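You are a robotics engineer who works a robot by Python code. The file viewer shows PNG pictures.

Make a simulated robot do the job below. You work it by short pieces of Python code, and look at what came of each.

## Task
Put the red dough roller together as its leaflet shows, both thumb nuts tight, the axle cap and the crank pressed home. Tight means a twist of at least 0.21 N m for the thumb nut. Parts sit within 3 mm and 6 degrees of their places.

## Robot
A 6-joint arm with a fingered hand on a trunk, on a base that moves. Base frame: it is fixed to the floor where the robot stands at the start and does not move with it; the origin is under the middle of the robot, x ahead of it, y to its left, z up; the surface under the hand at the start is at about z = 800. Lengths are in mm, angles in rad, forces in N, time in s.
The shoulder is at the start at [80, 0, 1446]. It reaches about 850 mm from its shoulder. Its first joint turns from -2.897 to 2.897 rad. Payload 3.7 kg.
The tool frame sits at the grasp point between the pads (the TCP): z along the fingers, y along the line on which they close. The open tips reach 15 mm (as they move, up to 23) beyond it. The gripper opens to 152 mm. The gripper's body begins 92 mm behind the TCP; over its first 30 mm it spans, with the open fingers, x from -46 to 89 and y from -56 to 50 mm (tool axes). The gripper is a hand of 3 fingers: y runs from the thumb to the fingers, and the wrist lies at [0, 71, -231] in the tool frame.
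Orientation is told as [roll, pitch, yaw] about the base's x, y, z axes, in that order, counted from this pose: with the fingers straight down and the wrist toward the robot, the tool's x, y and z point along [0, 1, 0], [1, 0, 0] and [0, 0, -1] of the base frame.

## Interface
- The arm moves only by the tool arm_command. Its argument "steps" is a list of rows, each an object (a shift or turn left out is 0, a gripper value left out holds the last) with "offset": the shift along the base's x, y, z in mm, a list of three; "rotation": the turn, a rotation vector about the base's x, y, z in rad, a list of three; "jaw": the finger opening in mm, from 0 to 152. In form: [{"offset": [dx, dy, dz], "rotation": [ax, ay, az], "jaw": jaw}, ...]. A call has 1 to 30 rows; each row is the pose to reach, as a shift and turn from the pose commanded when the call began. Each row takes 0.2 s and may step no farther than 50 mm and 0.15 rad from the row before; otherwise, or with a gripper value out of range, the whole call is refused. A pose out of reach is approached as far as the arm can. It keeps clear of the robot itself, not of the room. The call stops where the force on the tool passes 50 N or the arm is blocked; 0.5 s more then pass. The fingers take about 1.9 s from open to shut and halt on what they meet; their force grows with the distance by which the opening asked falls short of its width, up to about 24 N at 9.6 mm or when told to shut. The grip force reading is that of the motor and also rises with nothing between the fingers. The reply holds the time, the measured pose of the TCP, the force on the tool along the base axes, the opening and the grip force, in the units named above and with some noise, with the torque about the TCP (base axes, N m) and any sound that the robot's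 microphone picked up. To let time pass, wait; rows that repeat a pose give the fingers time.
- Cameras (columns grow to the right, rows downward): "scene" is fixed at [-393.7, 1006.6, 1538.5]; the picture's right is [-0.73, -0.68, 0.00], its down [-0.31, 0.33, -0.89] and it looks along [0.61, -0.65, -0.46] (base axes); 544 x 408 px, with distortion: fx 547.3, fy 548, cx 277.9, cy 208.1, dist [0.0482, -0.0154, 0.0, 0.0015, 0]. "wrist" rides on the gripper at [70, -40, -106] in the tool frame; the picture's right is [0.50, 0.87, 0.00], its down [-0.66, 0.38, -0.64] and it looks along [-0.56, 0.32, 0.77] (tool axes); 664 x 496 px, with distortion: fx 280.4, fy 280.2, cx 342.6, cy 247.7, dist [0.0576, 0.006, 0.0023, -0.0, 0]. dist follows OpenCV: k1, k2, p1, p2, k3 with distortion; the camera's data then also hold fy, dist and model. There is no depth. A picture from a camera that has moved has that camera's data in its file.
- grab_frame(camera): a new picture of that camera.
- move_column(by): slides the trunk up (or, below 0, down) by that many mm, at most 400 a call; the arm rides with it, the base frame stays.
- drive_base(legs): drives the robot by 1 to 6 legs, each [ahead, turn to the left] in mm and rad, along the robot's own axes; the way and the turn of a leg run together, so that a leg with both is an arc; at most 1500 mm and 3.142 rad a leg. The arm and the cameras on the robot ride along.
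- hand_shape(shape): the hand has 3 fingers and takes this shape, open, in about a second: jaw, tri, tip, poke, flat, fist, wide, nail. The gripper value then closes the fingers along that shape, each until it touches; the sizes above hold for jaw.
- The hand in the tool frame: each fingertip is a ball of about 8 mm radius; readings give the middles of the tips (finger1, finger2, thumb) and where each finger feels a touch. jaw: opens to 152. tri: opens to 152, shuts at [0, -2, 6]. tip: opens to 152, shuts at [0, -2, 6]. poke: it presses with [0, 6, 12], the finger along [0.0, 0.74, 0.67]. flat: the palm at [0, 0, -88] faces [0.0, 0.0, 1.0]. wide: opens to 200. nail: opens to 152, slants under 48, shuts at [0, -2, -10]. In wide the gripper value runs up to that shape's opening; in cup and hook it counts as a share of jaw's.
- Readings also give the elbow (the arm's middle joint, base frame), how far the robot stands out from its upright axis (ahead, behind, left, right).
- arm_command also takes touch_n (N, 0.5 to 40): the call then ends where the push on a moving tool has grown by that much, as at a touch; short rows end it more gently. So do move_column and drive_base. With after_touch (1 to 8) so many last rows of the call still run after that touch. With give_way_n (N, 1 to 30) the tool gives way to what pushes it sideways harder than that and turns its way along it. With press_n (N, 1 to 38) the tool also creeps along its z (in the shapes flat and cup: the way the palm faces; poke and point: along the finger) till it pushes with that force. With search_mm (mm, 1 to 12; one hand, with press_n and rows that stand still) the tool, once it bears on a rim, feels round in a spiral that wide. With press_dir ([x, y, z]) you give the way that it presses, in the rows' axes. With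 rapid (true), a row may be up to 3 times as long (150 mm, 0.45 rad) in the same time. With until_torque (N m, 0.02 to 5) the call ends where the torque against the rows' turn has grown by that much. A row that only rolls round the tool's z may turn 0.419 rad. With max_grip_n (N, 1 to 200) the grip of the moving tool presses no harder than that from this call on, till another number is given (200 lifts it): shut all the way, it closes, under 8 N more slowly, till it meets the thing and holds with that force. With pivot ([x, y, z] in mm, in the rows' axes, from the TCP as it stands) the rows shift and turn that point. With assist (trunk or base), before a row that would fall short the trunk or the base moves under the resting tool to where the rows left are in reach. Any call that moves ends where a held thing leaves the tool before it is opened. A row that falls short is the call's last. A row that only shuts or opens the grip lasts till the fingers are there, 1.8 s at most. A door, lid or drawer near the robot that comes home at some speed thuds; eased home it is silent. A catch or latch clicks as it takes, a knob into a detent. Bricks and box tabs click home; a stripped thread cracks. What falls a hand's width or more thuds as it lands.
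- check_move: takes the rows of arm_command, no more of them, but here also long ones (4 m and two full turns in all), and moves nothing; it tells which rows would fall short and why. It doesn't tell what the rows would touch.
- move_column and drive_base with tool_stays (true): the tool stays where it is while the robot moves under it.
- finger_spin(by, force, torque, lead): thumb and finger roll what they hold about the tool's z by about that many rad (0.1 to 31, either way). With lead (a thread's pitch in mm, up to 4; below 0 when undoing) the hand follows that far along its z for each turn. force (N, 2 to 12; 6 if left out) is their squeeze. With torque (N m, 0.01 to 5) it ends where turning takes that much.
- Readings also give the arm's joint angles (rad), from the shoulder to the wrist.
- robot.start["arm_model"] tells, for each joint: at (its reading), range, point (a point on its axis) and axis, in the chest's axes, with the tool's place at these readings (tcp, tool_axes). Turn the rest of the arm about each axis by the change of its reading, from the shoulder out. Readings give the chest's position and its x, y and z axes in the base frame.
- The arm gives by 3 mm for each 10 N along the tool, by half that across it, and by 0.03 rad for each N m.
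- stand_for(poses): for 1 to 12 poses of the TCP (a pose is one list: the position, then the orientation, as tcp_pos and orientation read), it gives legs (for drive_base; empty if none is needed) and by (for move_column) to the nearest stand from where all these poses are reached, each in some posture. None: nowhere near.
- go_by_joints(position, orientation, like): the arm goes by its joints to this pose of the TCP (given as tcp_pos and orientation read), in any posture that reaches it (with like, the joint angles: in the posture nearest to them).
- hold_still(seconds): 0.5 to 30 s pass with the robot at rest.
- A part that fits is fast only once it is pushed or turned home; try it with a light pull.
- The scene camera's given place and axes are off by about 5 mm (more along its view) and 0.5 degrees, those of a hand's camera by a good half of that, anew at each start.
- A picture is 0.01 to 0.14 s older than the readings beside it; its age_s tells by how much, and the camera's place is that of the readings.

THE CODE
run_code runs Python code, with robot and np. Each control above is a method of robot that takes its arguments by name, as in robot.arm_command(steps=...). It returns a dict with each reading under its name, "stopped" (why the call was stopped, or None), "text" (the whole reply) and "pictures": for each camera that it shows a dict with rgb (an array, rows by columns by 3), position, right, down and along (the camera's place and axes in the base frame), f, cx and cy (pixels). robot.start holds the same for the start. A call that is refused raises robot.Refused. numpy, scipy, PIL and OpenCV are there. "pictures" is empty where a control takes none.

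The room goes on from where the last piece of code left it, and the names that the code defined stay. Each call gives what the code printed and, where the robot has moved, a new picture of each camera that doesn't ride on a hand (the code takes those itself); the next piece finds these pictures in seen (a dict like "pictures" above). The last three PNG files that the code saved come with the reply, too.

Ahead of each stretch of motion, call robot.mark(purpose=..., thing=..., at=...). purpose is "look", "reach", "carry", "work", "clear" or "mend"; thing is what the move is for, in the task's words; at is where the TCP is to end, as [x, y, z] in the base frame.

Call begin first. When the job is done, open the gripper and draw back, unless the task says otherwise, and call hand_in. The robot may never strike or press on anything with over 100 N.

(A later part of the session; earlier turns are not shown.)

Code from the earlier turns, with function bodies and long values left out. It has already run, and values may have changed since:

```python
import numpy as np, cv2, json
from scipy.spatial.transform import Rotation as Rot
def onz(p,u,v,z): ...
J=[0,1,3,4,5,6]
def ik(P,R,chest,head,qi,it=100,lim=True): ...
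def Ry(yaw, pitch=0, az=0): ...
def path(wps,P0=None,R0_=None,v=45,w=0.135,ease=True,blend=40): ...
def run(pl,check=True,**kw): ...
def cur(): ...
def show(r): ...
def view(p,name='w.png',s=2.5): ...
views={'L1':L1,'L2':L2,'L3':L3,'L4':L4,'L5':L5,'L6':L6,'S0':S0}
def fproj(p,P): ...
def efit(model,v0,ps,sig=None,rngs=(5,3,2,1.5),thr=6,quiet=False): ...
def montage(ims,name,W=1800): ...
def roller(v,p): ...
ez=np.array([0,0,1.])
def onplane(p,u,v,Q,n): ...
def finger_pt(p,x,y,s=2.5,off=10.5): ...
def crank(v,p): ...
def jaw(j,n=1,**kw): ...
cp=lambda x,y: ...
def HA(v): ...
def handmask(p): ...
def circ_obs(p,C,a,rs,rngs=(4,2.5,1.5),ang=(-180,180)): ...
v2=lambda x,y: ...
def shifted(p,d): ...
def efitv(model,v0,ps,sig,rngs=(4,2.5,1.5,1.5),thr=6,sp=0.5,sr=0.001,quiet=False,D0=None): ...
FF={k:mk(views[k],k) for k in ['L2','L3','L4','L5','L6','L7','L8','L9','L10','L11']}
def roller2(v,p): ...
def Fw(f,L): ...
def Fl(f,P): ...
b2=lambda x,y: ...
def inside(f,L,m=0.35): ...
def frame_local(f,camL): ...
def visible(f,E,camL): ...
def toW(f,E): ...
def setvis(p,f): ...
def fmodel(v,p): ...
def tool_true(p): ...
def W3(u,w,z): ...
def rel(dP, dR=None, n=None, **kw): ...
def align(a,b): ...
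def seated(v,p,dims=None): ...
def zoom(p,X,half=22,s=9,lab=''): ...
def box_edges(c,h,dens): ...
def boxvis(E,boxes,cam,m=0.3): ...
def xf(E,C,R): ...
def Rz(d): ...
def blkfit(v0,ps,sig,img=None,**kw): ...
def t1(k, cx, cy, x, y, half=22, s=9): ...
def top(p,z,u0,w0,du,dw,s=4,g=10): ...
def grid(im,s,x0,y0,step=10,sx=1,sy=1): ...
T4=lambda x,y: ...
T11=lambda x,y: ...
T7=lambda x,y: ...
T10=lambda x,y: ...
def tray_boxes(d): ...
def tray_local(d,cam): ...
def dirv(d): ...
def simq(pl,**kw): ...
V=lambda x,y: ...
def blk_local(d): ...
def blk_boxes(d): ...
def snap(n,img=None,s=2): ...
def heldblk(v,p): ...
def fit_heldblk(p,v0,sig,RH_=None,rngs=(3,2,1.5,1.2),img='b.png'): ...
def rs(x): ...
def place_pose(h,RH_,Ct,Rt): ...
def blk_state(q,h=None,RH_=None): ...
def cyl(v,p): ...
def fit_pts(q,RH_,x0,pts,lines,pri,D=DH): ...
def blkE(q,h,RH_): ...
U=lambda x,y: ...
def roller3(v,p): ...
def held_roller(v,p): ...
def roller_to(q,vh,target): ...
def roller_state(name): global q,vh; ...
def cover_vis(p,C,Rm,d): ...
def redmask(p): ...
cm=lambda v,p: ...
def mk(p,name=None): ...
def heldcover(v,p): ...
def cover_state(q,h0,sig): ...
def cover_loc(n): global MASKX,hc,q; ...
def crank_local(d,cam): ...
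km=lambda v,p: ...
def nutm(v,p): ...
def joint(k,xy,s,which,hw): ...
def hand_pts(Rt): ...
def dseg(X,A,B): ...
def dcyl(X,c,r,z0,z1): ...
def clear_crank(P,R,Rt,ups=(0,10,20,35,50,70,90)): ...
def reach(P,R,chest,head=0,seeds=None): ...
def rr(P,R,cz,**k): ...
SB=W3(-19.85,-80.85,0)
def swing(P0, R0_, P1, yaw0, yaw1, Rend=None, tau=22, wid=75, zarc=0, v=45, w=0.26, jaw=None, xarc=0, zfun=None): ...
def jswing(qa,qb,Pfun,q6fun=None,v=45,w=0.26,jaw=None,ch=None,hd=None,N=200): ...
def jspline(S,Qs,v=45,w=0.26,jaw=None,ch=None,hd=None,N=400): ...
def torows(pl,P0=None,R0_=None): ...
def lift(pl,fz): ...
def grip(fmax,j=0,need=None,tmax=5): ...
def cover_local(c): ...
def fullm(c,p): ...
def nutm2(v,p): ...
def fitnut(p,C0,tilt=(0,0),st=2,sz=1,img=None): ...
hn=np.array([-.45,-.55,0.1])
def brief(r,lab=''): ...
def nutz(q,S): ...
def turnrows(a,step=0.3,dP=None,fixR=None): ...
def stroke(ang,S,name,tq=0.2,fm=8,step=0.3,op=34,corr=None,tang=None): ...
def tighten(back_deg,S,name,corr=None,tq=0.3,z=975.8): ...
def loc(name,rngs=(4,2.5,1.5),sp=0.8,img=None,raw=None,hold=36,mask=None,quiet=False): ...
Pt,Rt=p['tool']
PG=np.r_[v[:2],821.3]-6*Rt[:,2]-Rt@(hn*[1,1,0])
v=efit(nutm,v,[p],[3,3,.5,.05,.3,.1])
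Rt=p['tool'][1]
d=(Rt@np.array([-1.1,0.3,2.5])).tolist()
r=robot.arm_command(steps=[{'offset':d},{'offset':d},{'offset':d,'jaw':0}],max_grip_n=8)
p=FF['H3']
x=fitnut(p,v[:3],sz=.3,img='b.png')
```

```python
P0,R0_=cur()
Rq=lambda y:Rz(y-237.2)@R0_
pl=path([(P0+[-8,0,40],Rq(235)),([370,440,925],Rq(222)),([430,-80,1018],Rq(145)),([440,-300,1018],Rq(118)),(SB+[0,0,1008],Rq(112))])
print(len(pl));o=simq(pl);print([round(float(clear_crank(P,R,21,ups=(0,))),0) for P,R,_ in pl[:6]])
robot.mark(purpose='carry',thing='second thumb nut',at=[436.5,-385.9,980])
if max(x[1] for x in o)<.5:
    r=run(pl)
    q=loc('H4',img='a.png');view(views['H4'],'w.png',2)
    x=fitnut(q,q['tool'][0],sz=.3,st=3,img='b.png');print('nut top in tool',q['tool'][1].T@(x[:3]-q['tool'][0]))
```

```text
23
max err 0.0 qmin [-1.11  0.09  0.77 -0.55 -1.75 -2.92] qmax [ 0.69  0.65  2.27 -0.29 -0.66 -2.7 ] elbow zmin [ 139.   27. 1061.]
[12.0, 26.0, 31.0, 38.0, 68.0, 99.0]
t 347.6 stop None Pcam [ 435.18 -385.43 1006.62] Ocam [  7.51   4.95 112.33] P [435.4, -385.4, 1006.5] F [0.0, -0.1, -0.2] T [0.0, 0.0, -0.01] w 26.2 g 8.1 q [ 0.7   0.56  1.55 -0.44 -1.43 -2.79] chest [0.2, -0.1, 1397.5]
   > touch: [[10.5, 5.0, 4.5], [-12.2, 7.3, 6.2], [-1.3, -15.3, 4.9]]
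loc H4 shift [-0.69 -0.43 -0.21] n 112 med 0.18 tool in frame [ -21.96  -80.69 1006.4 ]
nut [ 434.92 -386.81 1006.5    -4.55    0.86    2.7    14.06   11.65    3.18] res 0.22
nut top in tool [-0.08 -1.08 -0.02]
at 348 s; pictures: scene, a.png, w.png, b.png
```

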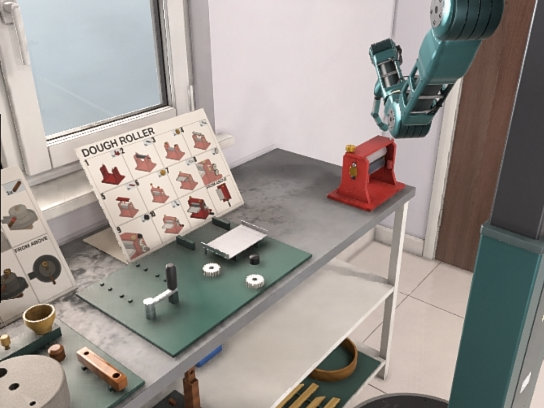

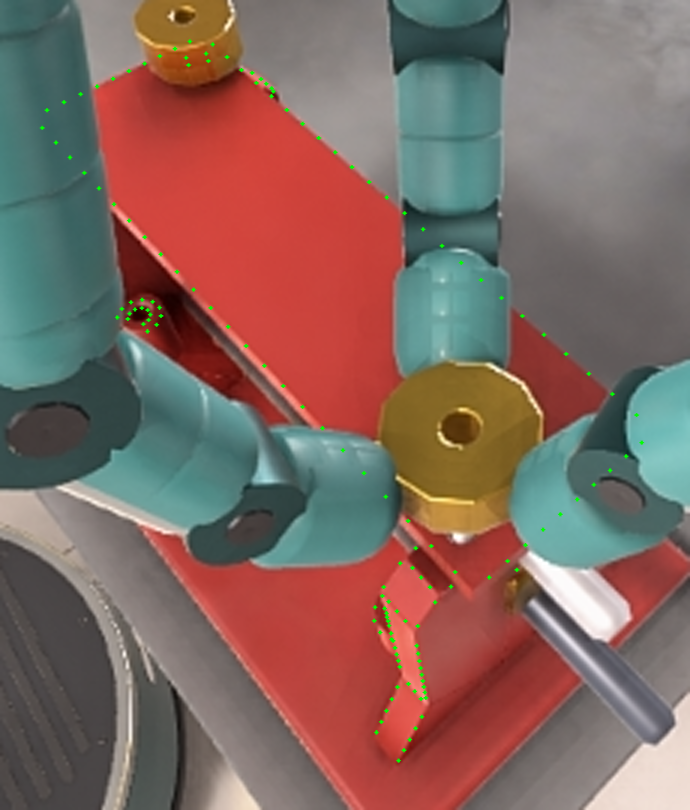

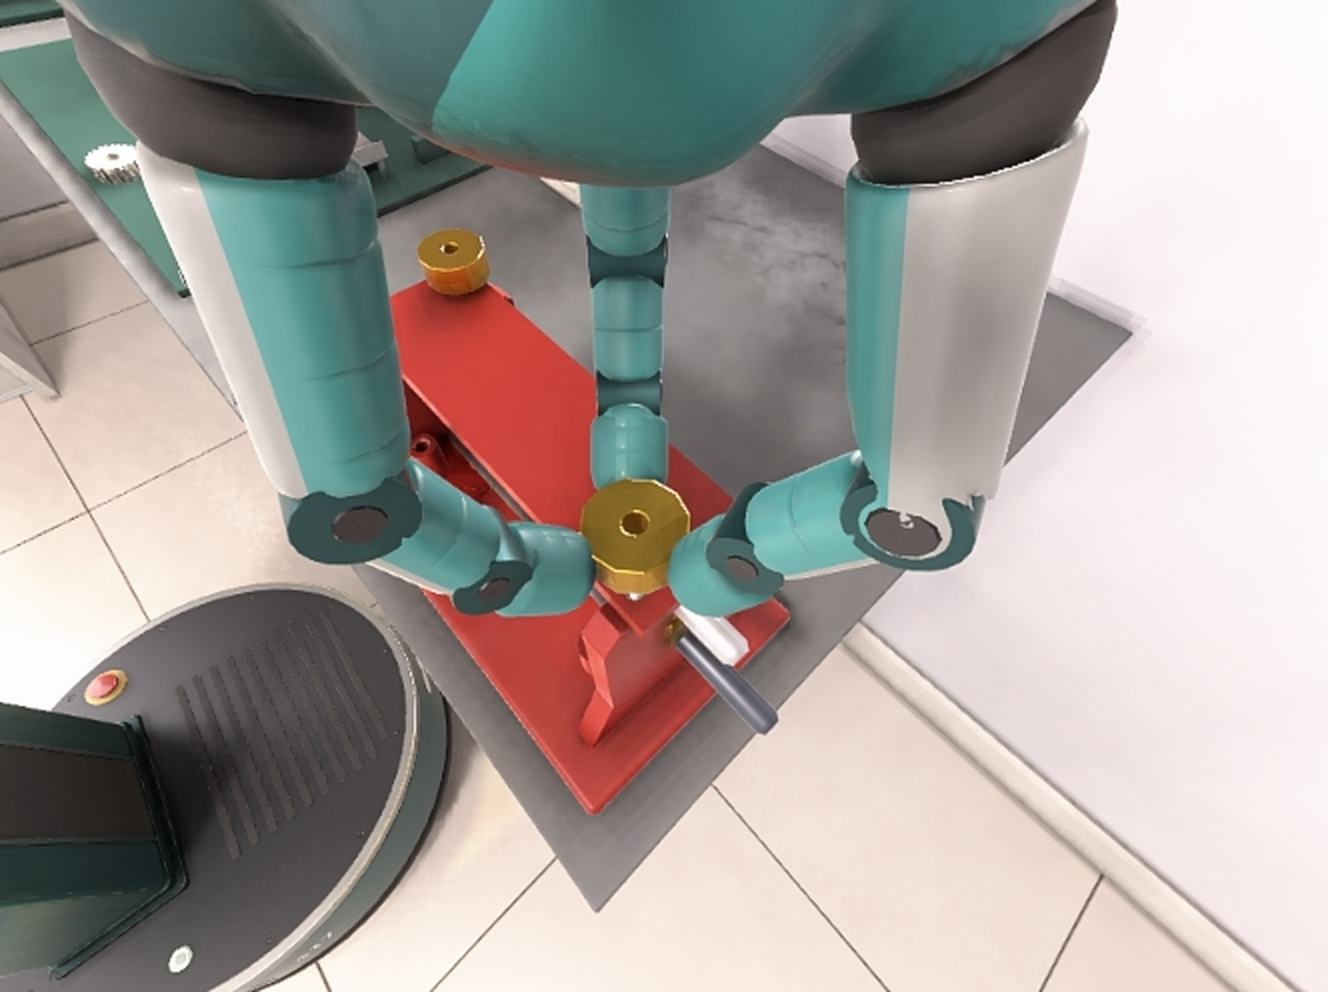

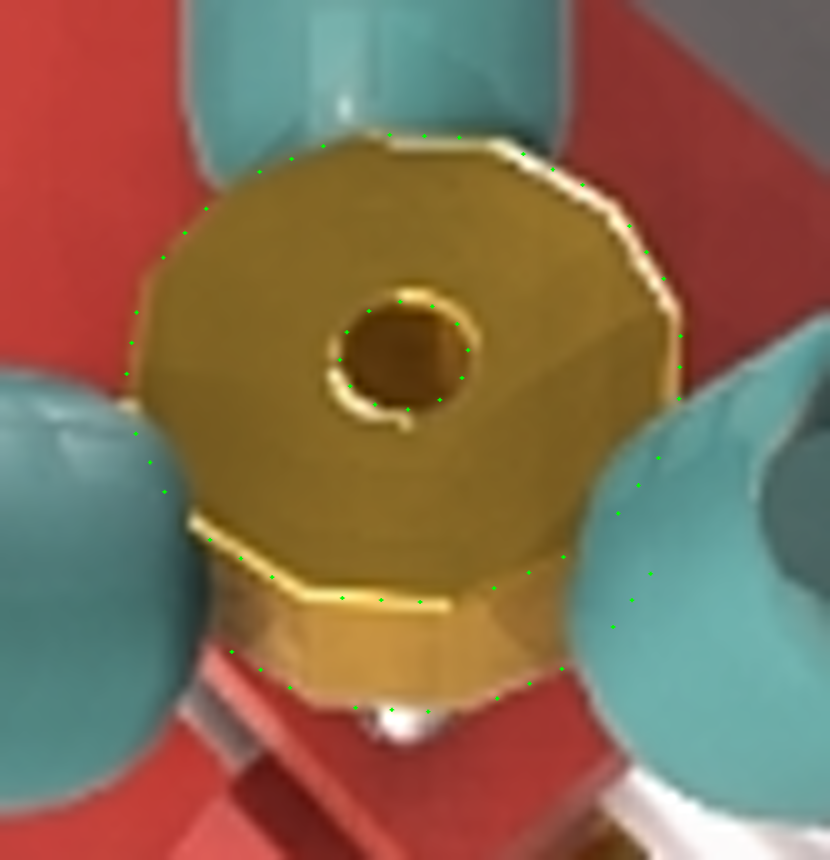

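```python
def nutbot(x): return x[:3]-16.6*Rot.from_rotvec(np.radians([x[3],x[4],0])).apply(ez)
Pt,Rt=q['tool'];dR=-np.radians([x[3]*.9,x[4],0]);Bn=nutbot(x);print(Bn-SB)
Pn=SB+[0,0,970.8]-Rot.from_rotvec(dR).apply(Bn-Pt);print(Pn-Pt)
r=rel(Pn-Pt,dR,n=2,touch_n=2.5)
q=loc('H5');x=fitnut(q,q['tool'][0],sz=.3,st=3,img='b.png');print('nut top in tool',q['tool'][1].T@(x[:3]-q['tool'][0]),'bottom-stud',nutbot(x)-SB)
```

```text
[ -1.88  -2.27 989.96]
[  1.63   1.09 -19.04]
t 348.9 stop None Pcam [ 437.77 -383.03  988.83] Ocam [  5.1    1.42 112.3 ] P [436.1, -383.4, 988.6] F [0.9, 1.0, 0.2] T [-0.03, 0.01, 0.04] w 26.8 g 7.8 q [ 0.72  0.57  1.48 -0.37 -1.41 -2.78] chest [0.2, -0.4, 1396.3]
   > touch: [[11.7, 5.2, 5.6], [-11.9, 7.0, 6.4], [-0.7, -15.3, 5.1]]
loc H5 shift [-1.   -1.49 -0.18] n 107 med 0.18 tool in frame [-19.49 -79.62 988.63]
nut [ 437.34 -385.57  988.8    -1.42    0.26    1.5    14.06   11.67    3.17] res 0.20
nut top in tool [-0.09 -1.1  -0.15] bottom-stud [  0.71  -0.13 972.21]
at 349 s; pictures: scene, b.png
```

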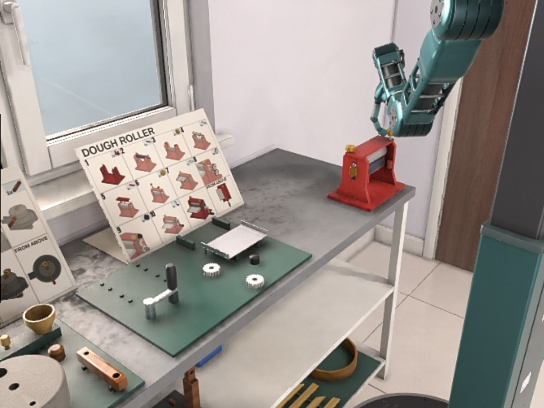

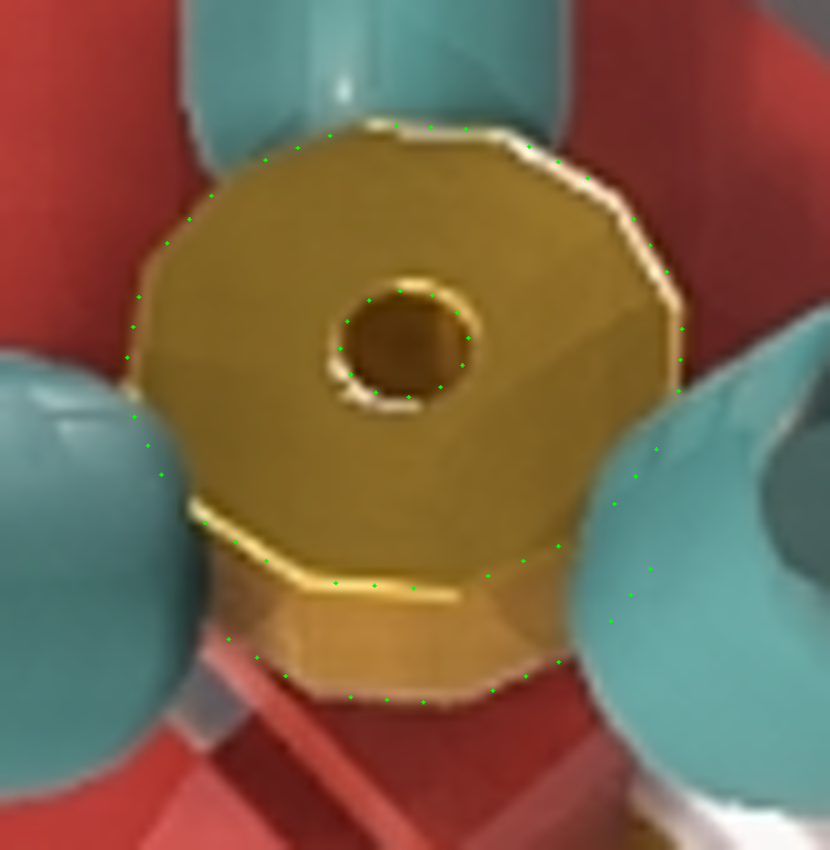

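```python
rows=[{'offset':[-.6,-.1,-z],'rotation':[0.015,0,0]} for z in (2,4,6,8,10,12)]
r=robot.arm_command(steps=rows,touch_n=2.5);show(r)
q=loc('H6');x=fitnut(q,q['tool'][0],sz=.3,st=3,img='b.png');print('nut top in tool',q['tool'][1].T@(x[:3]-q['tool'][0]),'bottom-stud',nutbot(x)-SB,nutz(q,SB))
```

```text
t 350.7 stop stopped in row 6: the force on the tool changed by as much as was asked; the commanded pose now lies on the row's line, as far along as the tool got Pcam [ 437.74 -383.84  980.47] Ocam [  4.94   0.57 112.18] P [435.3, -384.5, 979.6] F [-1.6, -0.7, -0.6] T [-0.04, 0.03, -0.01] w 26.9 g 8.0 q [ 0.73  0.57  1.45 -0.36 -1.39 -2.77] chest [-0.3, -0.6, 1396.3]
   > touch: [[10.9, 6.0, 5.0], [-11.0, 7.1, 5.4], [0.0, -14.0, 5.2]]
   > stopped in row 6: the force on the tool changed by as much as was asked; the commanded pose now lies on the row's line, as far along as the tool got
loc H6 shift [-1.34 -1.28 -0.56] n 101 med 0.15 tool in frame [-20.08 -80.14 979.84]
nut [ 436.31 -386.07  980.09   -0.71   -0.21   31.59   14.07   11.72    3.17] res 0.15
nut [ 436.23 -386.2   980.29   -0.39    0.07    3.5    14.06   11.67    3.16] res 0.12
nut top in tool [ 0.33 -0.86 -0.21] bottom-stud [ -0.18  -0.42 963.49] [ 436.49 -385.81  979.57]
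at 351 s; pictures: scene, b.png
```

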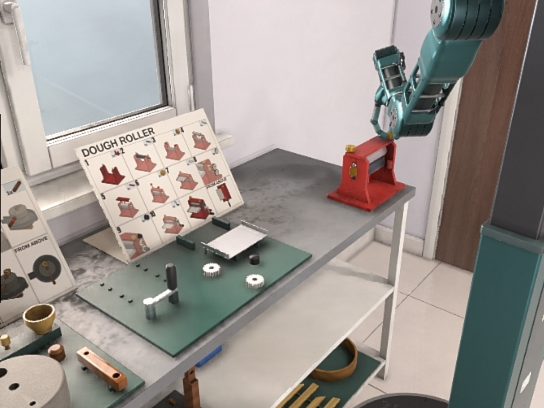

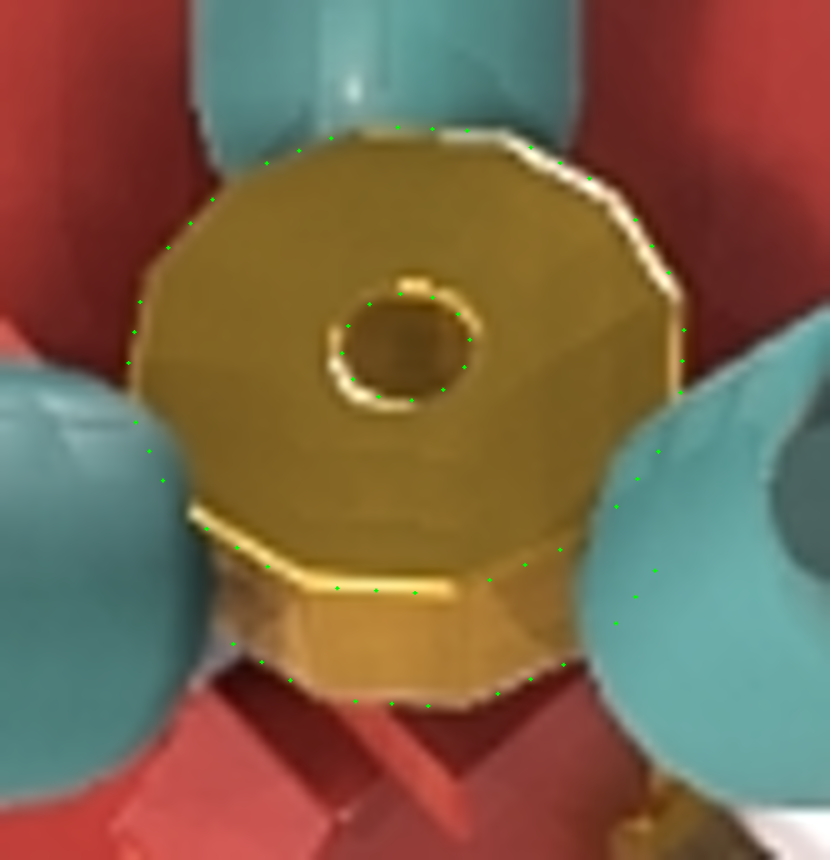

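```python
robot.mark(purpose='work',thing='second thumb nut',at=[436.5,-385.9,976])
P0,R0_=cur();print(rr(P0,Rz(-80)@R0_,1396.5),rr(P0,Rz(-85)@R0_,1396.5))
piv=(SB+[0,0,q['tool'][0][2]]-q['tool'][0]);print(piv)
rows=turnrows(-np.radians(80),0.14,[0,0,-.5])
t=robot.check_move(steps=rows)['text'];print(t)
if t.startswith('every'):
    r=robot.arm_command(steps=rows,until_torque=0.15,pivot=piv.tolist());brief(r,'turn')
    q=loc('H7',img='a.png');print(nutz(q,SB))
```

```text
(np.float64(0.12), [0.7, 0.95, 0.69, -0.68, -1.89, -1.43]) (np.float64(0.11), [0.71, 0.99, 0.6, -0.66, -1.9, -1.33])
[ 0.28 -0.7   0.  ]
every row is in reach
fingertips at the last pose, as now bent (base frame): [[435.0, -366.0, 976.0], [454.0, -393.0, 973.0], [418.0, -395.0, 975.0]]
turn t 353.4 stop None P [438.2, -384.7, 979.4] O [ 4.9  0.5 32.1] F [-1.3, -1.1, 0.3] T [-0.03, 0.05, 0.02] w 26.8 g 7.8 []
loc H7 shift [-2.03 -0.41 -0.03] n 92 med 0.15 tool in frame [-19.27 -80.09 980.24]
nut [ 436.18 -385.69  980.11    0.43    0.05   14.75   14.06   11.63    3.18] res 0.11
[ 436.55 -385.85  979.49]
at 353 s; pictures: scene, a.png
```

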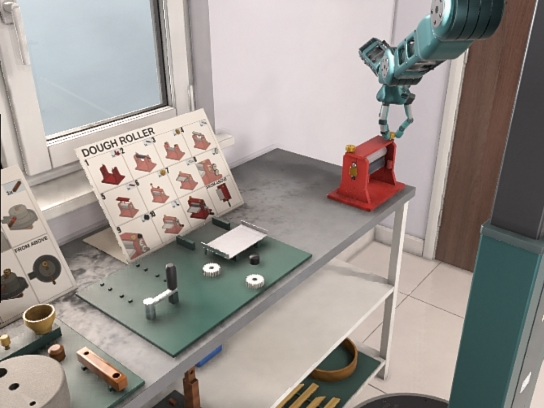

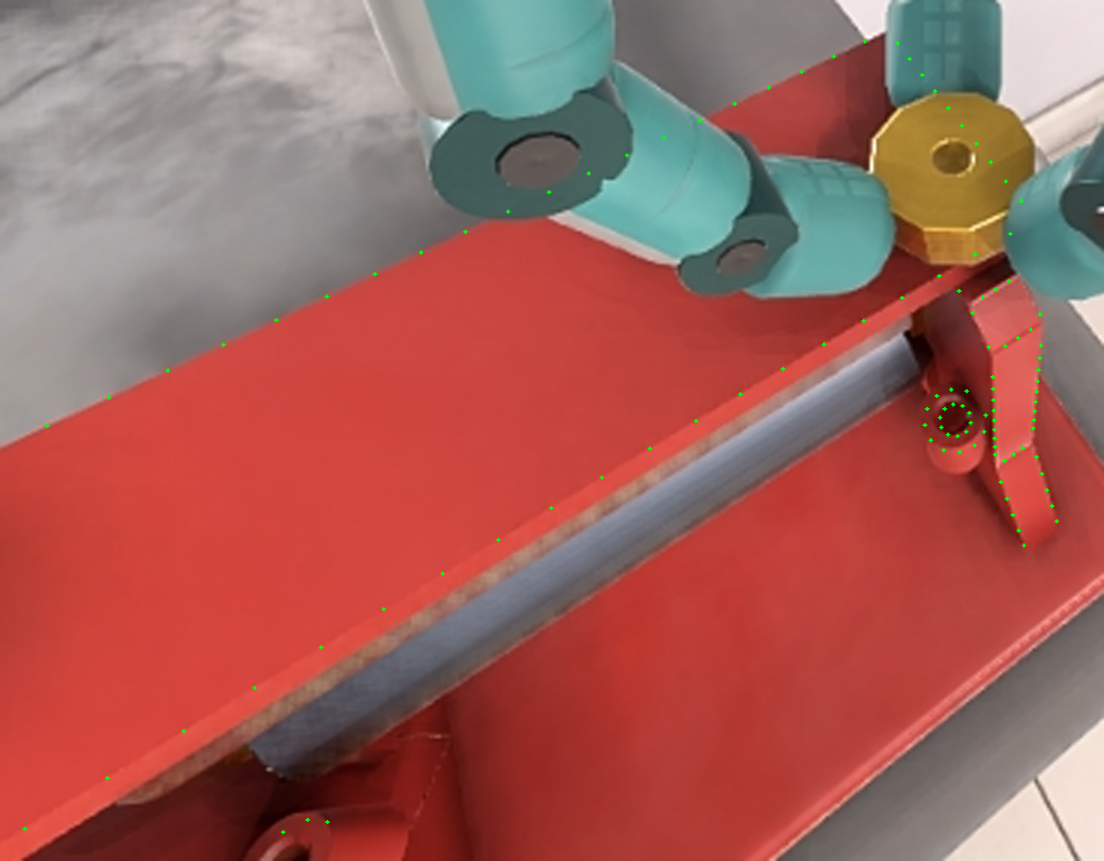

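```python
def stroke(ang,S,name,tq=0.2,fm=8,step=0.36,op=34,corr=None,tang=None,z=977.):
    if corr is not None:
        Pt,Rt=corr['tool'];dP=(S+[0,0,z]-(Pt+Rt@hn))*.9;fx=align(Rt[:,2],-ez)
        back=[{'jaw':op}]+turnrows(np.radians(ang),0.135,dP,fx)
    else: back=[{'jaw':op}]+turnrows(np.radians(ang),0.4)
    back.append(dict(back[-1],jaw=0))
    r=robot.arm_command(steps=back,max_grip_n=fm);brief(r,'regrip')
    if r['stopped']: return r
    r=robot.arm_command(steps=turnrows(-np.radians(tang or ang),step),until_torque=tq);brief(r,'turn')
    q=loc(name);print(nutz(q,S))
    return r
r=stroke(90,SB,'I0',corr=FF['H7'],tang=100,z=977.3)
if not r['stopped']:
  for i in range(1,4):
    r=stroke(100,SB,'I%d'%i)
    if r['stopped'] or abs(r['wrist_torque'][2])>0.12: break
```

```text
regrip t 358.3 stop None P [437.9, -384.9, 977.4] O [  0.3   0.3 122.2] F [-0.3, 0.3, -0.1] T [0.0, -0.03, -0.02] w 24.7 g 4.6 []
turn t 360.0 stop None P [438.4, -386.3, 976.4] O [-0.4  0.7 21.7] F [3.6, -3.8, 0.3] T [-0.01, -0.03, 0.06] w 25.0 g 8.1 []
loc I0 shift [-1.73 -0.86  0.29] n 88 med 0.16 tool in frame [-19.63 -81.76 976.93]
nut [ 436.19 -385.74  979.77    0.58    0.03    5.85   14.05   11.71    3.16] res 0.12
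[ 436.47 -385.96  979.32]
regrip t 364.2 stop None P [437.1, -385.8, 976.8] O [  0.1   0.5 122. ] F [-0.3, 0.6, 0.2] T [0.01, 0.0, -0.02] w 24.9 g 5.8 []
turn t 366.0 stop None P [437.5, -386.9, 978.1] O [-0.3  0.5 21.8] F [-0.8, -4.1, 0.3] T [-0.04, -0.02, 0.05] w 22.9 g 8.1 []
loc I1 shift [-2.28 -1.07 -0.96] n 89 med 0.18 tool in frame [-20.69 -81.43 977.62]
nut [ 436.23 -385.71  979.47    0.08   -0.24   30.2    14.05   11.72    3.18] res 0.13
[ 436.51 -385.91  979.04]
regrip t 370.6 stop None P [436.7, -385.3, 976.9] O [ -0.2   0.5 122.2] F [1.4, -1.0, 0.8] T [0.0, -0.01, 0.04] w 23.4 g 5.7 []
turn t 372.3 stop None P [436.5, -387.0, 976.0] O [-0.4  0.6 21.6] F [0.0, -3.0, -0.1] T [0.0, 0.01, -0.01] w 23.5 g 7.9 []
loc I2 shift [-1.35  0.34  0.63] n 89 med 0.19 tool in frame [-20.56 -81.7  976.91]
nut [ 436.04 -385.61  979.36    0.51    0.06   17.53   14.05   11.66    3.17] res 0.12
[ 436.48 -385.94  978.65]
regrip t 376.1 stop None P [438.2, -384.7, 976.3] O [  0.    0.5 122.3] F [0.2, -0.6, 0.3] T [-0.02, 0.03, -0.03] w 24.7 g 5.4 []
turn t 377.8 stop None P [437.9, -386.0, 976.1] O [-0.1  0.6 21.9] F [2.5, -2.6, -0.4] T [-0.01, -0.02, 0.02] w 24.6 g 8.3 []
loc I3 shift [-1.12 -1.29 -0.39] n 89 med 0.18 tool in frame [-20.19 -82.   977.43]
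nut [ 436.2  -385.79  978.79    0.1    -0.17    7.85   14.05   11.71    3.18] res 0.10
[ 436.46 -385.97  978.38]
at 378 s; pictures: scene
```

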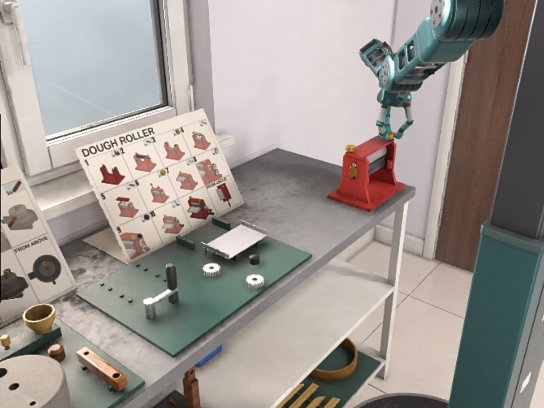

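```python
for i in range(4,14):
    r=stroke(100,SB,'I%d'%i)
    zz=nutz(FF['I%d'%i],SB)[2]
    if r['stopped'] or abs(r['wrist_torque'][2])>0.12 or zz<976.05: break
```

```text
regrip t 381.7 stop None P [437.9, -383.7, 976.9] O [ -0.1   0.3 122.1] F [1.0, 0.2, -0.4] T [-0.02, 0.02, -0.04] w 24.5 g 5.8 []
turn t 383.5 stop None P [437.3, -387.7, 976.3] O [ 0.   0.5 21.7] F [0.9, -2.9, 0.7] T [-0.02, -0.02, 0.02] w 24.8 g 8.3 []
loc I4 shift [-2.46 -0.03  0.27] n 90 med 0.23 tool in frame [-19.95 -81.95 977.02]
nut [ 436.06 -385.68  978.64    0.38   -0.11    3.17   14.05   11.66    3.16] res 0.15
[ 436.46 -385.97  978.  ]
nut [ 436.06 -385.68  978.64    0.38   -0.11    3.17   14.05   11.66    3.16] res 0.15
regrip t 388.1 stop None P [436.1, -385.7, 976.4] O [  0.2   0.7 122. ] F [0.4, -1.4, 0.0] T [-0.04, -0.01, -0.01] w 26.2 g 7.0 []
turn t 389.8 stop None P [436.0, -385.5, 975.9] O [ 0.   0.3 21.9] F [-0.8, -2.9, 0.2] T [0.0, -0.01, 0.03] w 26.2 g 7.9 []
loc I5 shift [-1.4  -0.38 -0.33] n 89 med 0.16 tool in frame [-20.48 -80.89 977.32]
nut [ 436.23 -385.75  978.41    0.35   -0.21   -1.47   14.05   11.71    3.16] res 0.12
[ 436.49 -385.94  977.99]
nut [ 436.23 -385.75  978.41    0.35   -0.21   -1.47   14.05   11.71    3.16] res 0.12
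regrip t 393.1 stop None P [436.0, -384.8, 977.8] O [  0.    0.4 122. ] F [-0.3, -0.5, 0.9] T [0.06, -0.01, 0.01] w 23.9 g 4.7 []
turn t 394.8 stop None P [437.8, -385.6, 977.1] O [ 0.2  0.6 22.1] F [1.1, -2.2, 0.0] T [0.0, -0.02, 0.02] w 23.9 g 8.2 []
loc I6 shift [-2.81  0.28 -0.08] n 88 med 0.21 tool in frame [-20.27 -80.65 977.53]
nut [ 436.06 -385.63  978.32    0.23    0.14   17.1    14.05   11.67    3.16] res 0.12
[ 436.48 -385.94  977.64]
nut [ 436.06 -385.63  978.32    0.23    0.14   17.1    14.05   11.67    3.16] res 0.12
regrip t 398.6 stop None P [437.5, -385.1, 977.1] O [  0.2   0.3 121.9] F [0.5, -1.6, -0.7] T [-0.08, 0.0, 0.02] w 22.4 g 8.3 []
turn t 400.3 stop None P [438.2, -386.1, 976.9] O [ 0.   0.7 21.9] F [2.2, -3.5, 0.0] T [-0.01, -0.01, 0.04] w 22.3 g 8.1 []
loc I7 shift [-1.94 -0.58 -0.35] n 88 med 0.20 tool in frame [-19.9  -81.26 977.21]
nut [ 436.26 -385.84  977.83    1.22    0.69    8.54   14.05   11.63    3.17] res 0.16
[ 436.45 -385.98  977.51]
nut [ 436.26 -385.84  977.83    1.22    0.69    8.54   14.05   11.63    3.17] res 0.16
regrip t 404.5 stop None P [437.2, -385.1, 978.6] O [  0.2   0.3 122. ] F [0.4, -1.8, -0.6] T [-0.03, 0.01, -0.01] w 22.5 g 5.5 []
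turn t 406.1 stop None P [436.9, -385.8, 977.2] O [-0.2  0.6 21.8] F [1.6, -3.2, 1.6] T [-0.07, -0.02, 0.02] w 21.7 g 7.8 []
loc I8 shift [-2.18 -2.39  0.12] n 85 med 0.19 tool in frame [-20.14 -81.21 978.08]
nut [ 436.17 -385.66  977.64    0.22    0.01    2.27   14.05   11.66    3.16] res 0.09
[ 436.5  -385.91  977.09]
nut [ 436.17 -385.66  977.64    0.22    0.01    2.27   14.05   11.66    3.16] res 0.09
regrip t 409.8 stop None P [438.2, -384.2, 976.6] O [ -0.3   0.2 122.1] F [0.2, -0.2, -0.2] T [0.01, 0.0, 0.01] w 26.2 g 4.1 []
turn t 411.6 stop None P [437.7, -387.3, 976.2] O [-0.4  0.5 21.9] F [4.0, -5.0, 0.0] T [-0.02, 0.0, 0.03] w 25.1 g 8.0 []
loc I9 shift [-1.99 -0.22 -0.71] n 89 med 0.19 tool in frame [-19.55 -82.11 976.88]
nut [ 436.07 -385.72  977.36    0.35    0.18   23.22   14.05   11.65    3.17] res 0.13
[ 436.44 -386.    976.76]
nut [ 436.07 -385.72  977.36    0.35    0.18   23.22   14.05   11.65    3.17] res 0.13
regrip t 416.1 stop None P [436.6, -385.0, 977.3] O [  0.1   0.5 122. ] F [0.5, -0.2, 0.4] T [-0.01, 0.02, 0.02] w 23.6 g 5.6 []
turn t 417.9 stop None P [437.0, -385.9, 976.0] O [ 0.1  0.5 21.6] F [3.4, -2.9, -1.0] T [0.01, -0.03, 0.07] w 24.2 g 7.7 []
loc I10 shift [-1.28 -0.59  0.6 ] n 87 med 0.15 tool in frame [-19.8  -80.3  977.54]
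nut [ 436.06 -385.57  977.34    0.92    0.34   11.93   14.05   11.65    3.19] res 0.14
[ 436.5  -385.91  976.6 ]
nut [ 436.06 -385.57  977.34    0.92    0.34   11.93   14.05   11.65    3.19] res 0.14
regrip t 421.9 stop None P [438.3, -384.6, 978.6] O [  0.    0.6 121.8] F [1.0, 0.3, 0.6] T [0.03, 0.0, 0.02] w 21.4 g 6.2 []
turn t 423.8 stop None P [436.8, -388.2, 978.2] O [-0.2  0.5 22.1] F [2.3, -2.2, 0.2] T [-0.01, 0.0, 0.03] w 23.0 g 8.1 []
loc I11 shift [-1.7  -0.67 -0.3 ] n 89 med 0.21 tool in frame [-19.84 -82.06 978.16]
nut [ 436.01 -385.66  976.86    0.26   -0.19    5.14   14.05   11.65    3.16] res 0.12
[ 436.45 -385.98  976.13]
nut [ 436.01 -385.66  976.86    0.26   -0.19    5.14   14.05   11.65    3.16] res 0.12
regrip t 427.4 stop None P [436.7, -385.1, 977.9] O [  0.2   0.3 122.4] F [0.6, -0.4, 0.4] T [-0.01, 0.02, -0.03] w 22.7 g 5.0 []
turn t 429.0 stop None P [437.6, -385.2, 977.6] O [ 0.1  0.5 22.1] F [0.6, -4.0, 0.2] T [-0.02, 0.0, 0.05] w 21.4 g 7.6 []
loc I12 shift [-2.66  0.17 -0.68] n 90 med 0.19 tool in frame [-20.11 -81.26 977.99]
nut [ 436.06 -385.68  976.64    0.35    0.02   -0.16   14.05   11.7     3.15] res 0.13
[ 436.46 -385.97  975.99]
nut [ 436.06 -385.68  976.64    0.35    0.02   -0.16   14.05   11.7     3.15] res 0.13
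at 429 s; pictures: scene
```

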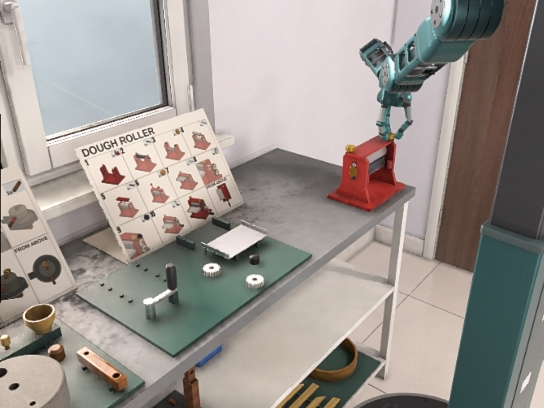

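```python
for i in range(13,17):
    r=stroke(100,SB,'I%d'%i,tq=0.28,fm=22,step=0.12,corr=FF['I12'] if i==13 else None,z=976.)
    if r['stopped'] or abs(r['wrist_torque'][2])>0.26: break
print(r['text'].split('chest axes')[1])
```

```text
regrip t 434.8 stop None P [438.6, -382.9, 976.4] O [  0.2  -0.1 121.8] F [-1.3, 2.0, -0.7] T [-0.02, 0.02, 0.04] w 22.2 g 15.8 []
turn t 438.7 stop None P [438.8, -386.2, 974.6] O [-0.5  0.1 21.9] F [6.4, -3.2, 0.2] T [-0.01, -0.04, 0.03] w 22.6 g 22.0 []
loc I13 shift [-1.54 -0.53  0.68] n 88 med 0.17 tool in frame [-18.26 -82.37 975.73]
nut [ 435.95 -385.56  976.57    0.5     0.12   18.17   14.05   11.65    3.17] res 0.12
[ 436.47 -385.95  975.71]
regrip t 444.2 stop None P [438.0, -384.8, 976.1] O [ -0.1   0.2 122. ] F [2.0, -1.9, 0.7] T [-0.04, 0.01, 0.03] w 22.2 g 20.9 []
turn t 449.9 stop None P [437.2, -386.4, 976.3] O [-0.3  0.4 22.7] F [2.9, -8.2, -0.7] T [-0.1, 0.0, 0.3] w 22.4 g 22.0 []
loc I14 shift [-1.53 -1.03 -0.01] n 87 med 0.19 tool in frame [-19.87 -82.34 976.09]
nut [ 436.01 -385.74  976.31    0.62   -0.1    14.77   14.05   11.7     3.16] res 0.11
[ 436.42 -386.03  975.65]
: [[1.0, -0.0001, -0.0008], [0.0001, 1.0, 0.0019], [0.0008, -0.0019, 1.0]]
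at 450 s; pictures: scene
```

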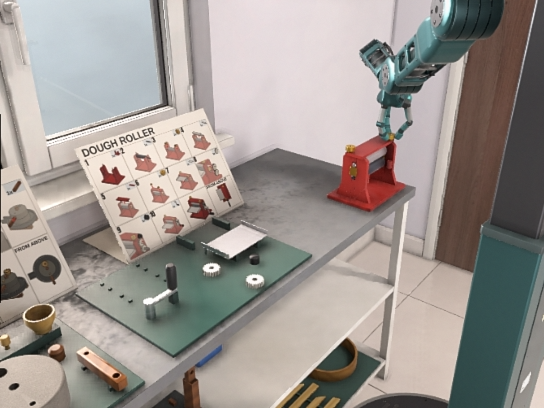

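```python
r=robot.arm_command(steps=[{'rotation':[0,0,-0.025]},{'rotation':[0,0,-0.05]}],max_grip_n=200,until_torque=0.12);brief(r,'snug');print(r['text'].split('chest axes')[1])
q=loc('I15');print(nutz(q,SB));view(views['I15'],'w.png',2)
```

```text
snug t 450.9 stop None P [437.2, -386.6, 976.2] O [-0.3  0.3 19.7] F [0.9, -5.6, 0.5] T [-0.08, 0.01, 0.33] w 22.5 g 24.4 []
: [[1.0, -0.0001, -0.0004], [0.0001, 1.0, 0.0016], [0.0004, -0.0016, 1.0]]
loc I15 shift [-0.64 -1.42  0.42] n 89 med 0.18 tool in frame [-19.99 -82.42 976.1 ]
nut [ 435.89 -385.55  976.53    0.53   -0.16   11.57   14.05   11.66    3.15] res 0.12
[ 436.44 -385.99  975.62]
at 451 s; pictures: scene, w.png
```

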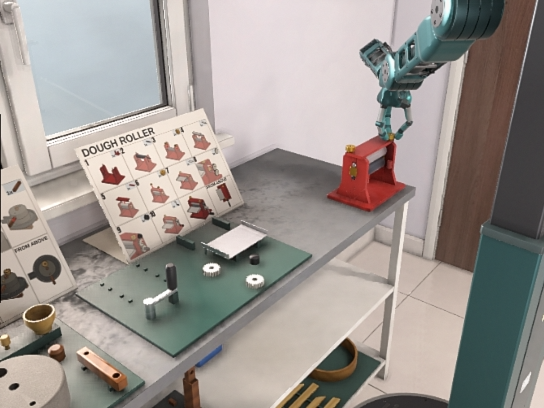

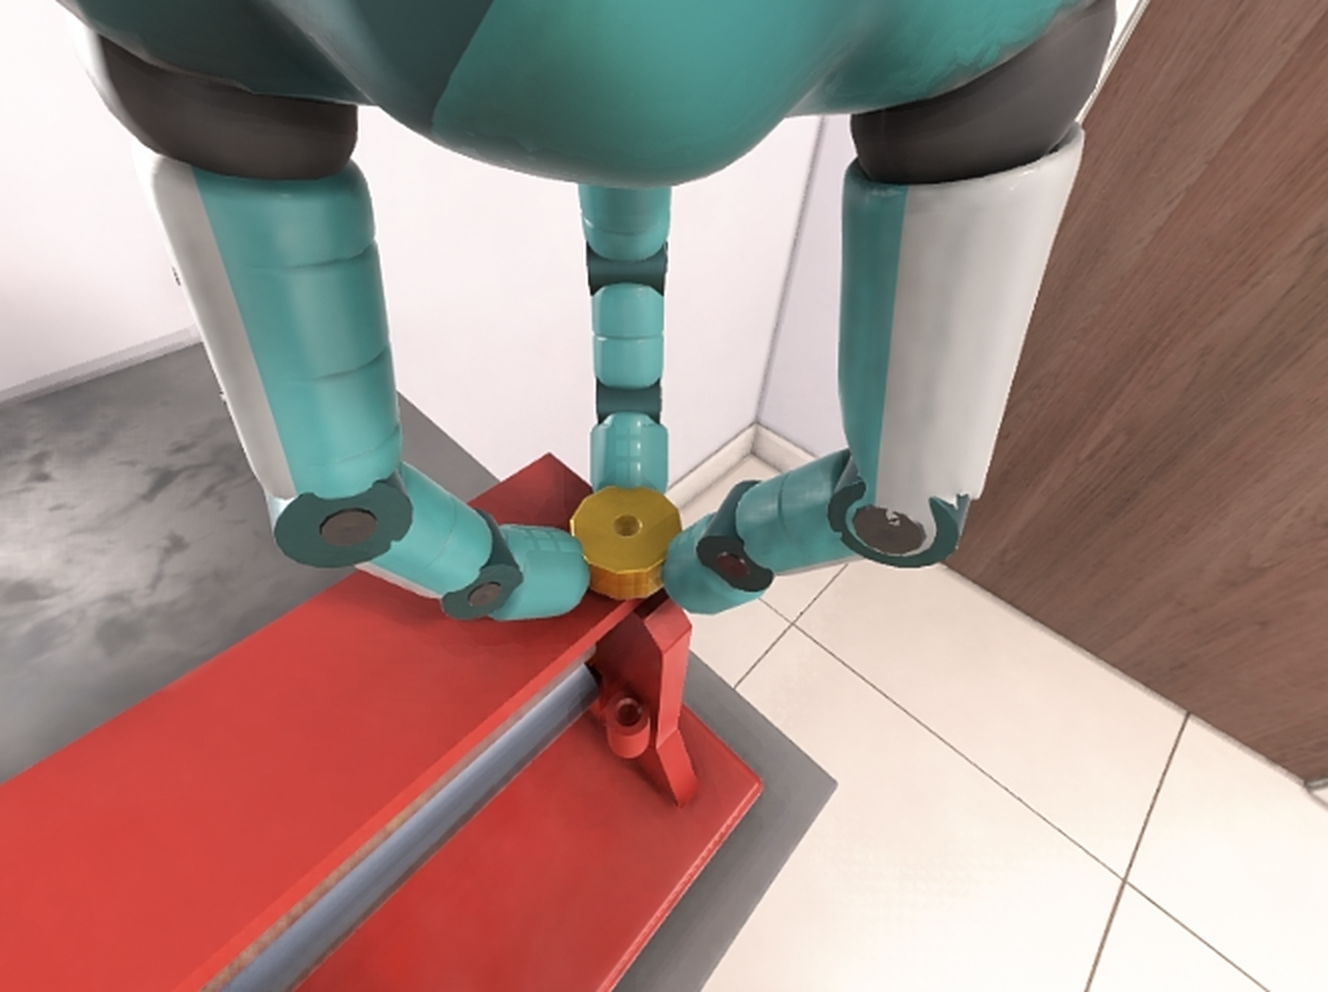

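```python
p=FF['I15']
for nm,xy,z in [('corner',(755,456),0),('door foot',(945,565),0),('door foot2',(1305,785),0),('table corner',(836,783),800),('table end',(400,390),800)]: print(nm,onz(p,*v2(*xy),z))
p=FF['H4']
for nm,xy,z in [('wall foot',(845,648),0),('wall foot2',(1230,985),0),('table corner',(597,910),800),('table far',(1133,333),800)]: print(nm,onz(p,*v2(*xy),z))
pts=np.array([onz(p,*v2(*xy),150) for xy in [(80,680),(160,610),(270,581),(360,600),(418,690),(410,780),(345,880),(260,960)]]);print(pts)
TC=np.array([497,205,835.])
montage([zoom(FF[k],TC,130,2.2,k) for k in ['E1','E2','F5','F8','B1','C1','G3','L4']],'a.png')
```

```text
corner [  983.12 -1269.67     0.  ]
door foot [  468.26 -1333.1      0.  ]
door foot2 [ -128.61 -1369.17     0.  ]
table corner [ 364.9  -448.33  800.  ]
table end [ 761.48 -420.43  800.  ]
wall foot [ 927.57 -437.49    0.  ]
wall foot2 [  983.96 -1085.35     0.  ]
table corner [ 364.79 -447.9   800.  ]
table far [ 920.93 -405.11  800.  ]
[[-157.08  304.68  150.  ]
 [ -34.51  354.6   150.  ]
 [ 124.82  296.02  150.  ]
 [ 233.11  163.07  150.  ]
 [ 242.53  -44.61  150.  ]
 [ 174.81 -158.58  150.  ]
 [  53.74 -215.78  150.  ]
 [ -58.52 -227.17  150.  ]]
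Traceback (most recent call last):
  File "code133", line 8, in <module>
    montage([zoom(FF[k],TC,130,2.2,k) for k in ['E1','E2','F5','F8','B1','C1','G3','L4']],'a.png')
             ~~~~^^^^^^^^^^^^^^^^^^^^
  File "code37", line 5, in zoom
    c=cv2.resize(im[v+100-half:v+101+half,u+100-half:u+101+half],None,fx=s,fy=s,interpolation=cv2.INTER_CUBIC)
cv2.error: OpenCV(4.12.0) /io/opencv/modules/imgproc/src/resize.cpp:4208: error: (-215:Assertion failed) !ssize.empty() in function 'resize'
at 451 s; pictures: none, as the robot has not moved
```

```python
def zoomb(p,pts,s=3,pad=12,lab=''):
    uv=fproj(p,pts);H,W=p['rgb'].shape[:2];x0,y0=np.maximum(uv.min(0)-pad,0).astype(int);x1,y1=np.minimum(uv.max(0)+pad,[W,H]).astype(int)
    if x1-x0<5 or y1-y0<5: return np.zeros((10,10,3),np.uint8)
    c=cv2.resize(p['rgb'][y0:y1,x0:x1],None,fx=s,fy=s,interpolation=cv2.INTER_CUBIC)
    if W==664: c=c[::-1,::-1].copy()
    cv2.putText(c,'%s %d %d'%(lab,x1-1,y1-1),(3,14),0,0.5,(255,255,0),1);return c
TB=np.array([[x,y,z] for x,y in[(447,274.6),(457.5,127.2),(547,137.6),(536,282.2)] for z in (808,846)],float)
montage([zoomb(FF[k],TB,3.5,10,k) for k in ['E1','E2','F5','F8','L4','E3']],'a.png')
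montage([zoomb(FF[k],TB,2,10,k) for k in ['B1','C1','B2','F1']],'b.png')
```

```text
at 451 s; pictures: a.png, b.png
```

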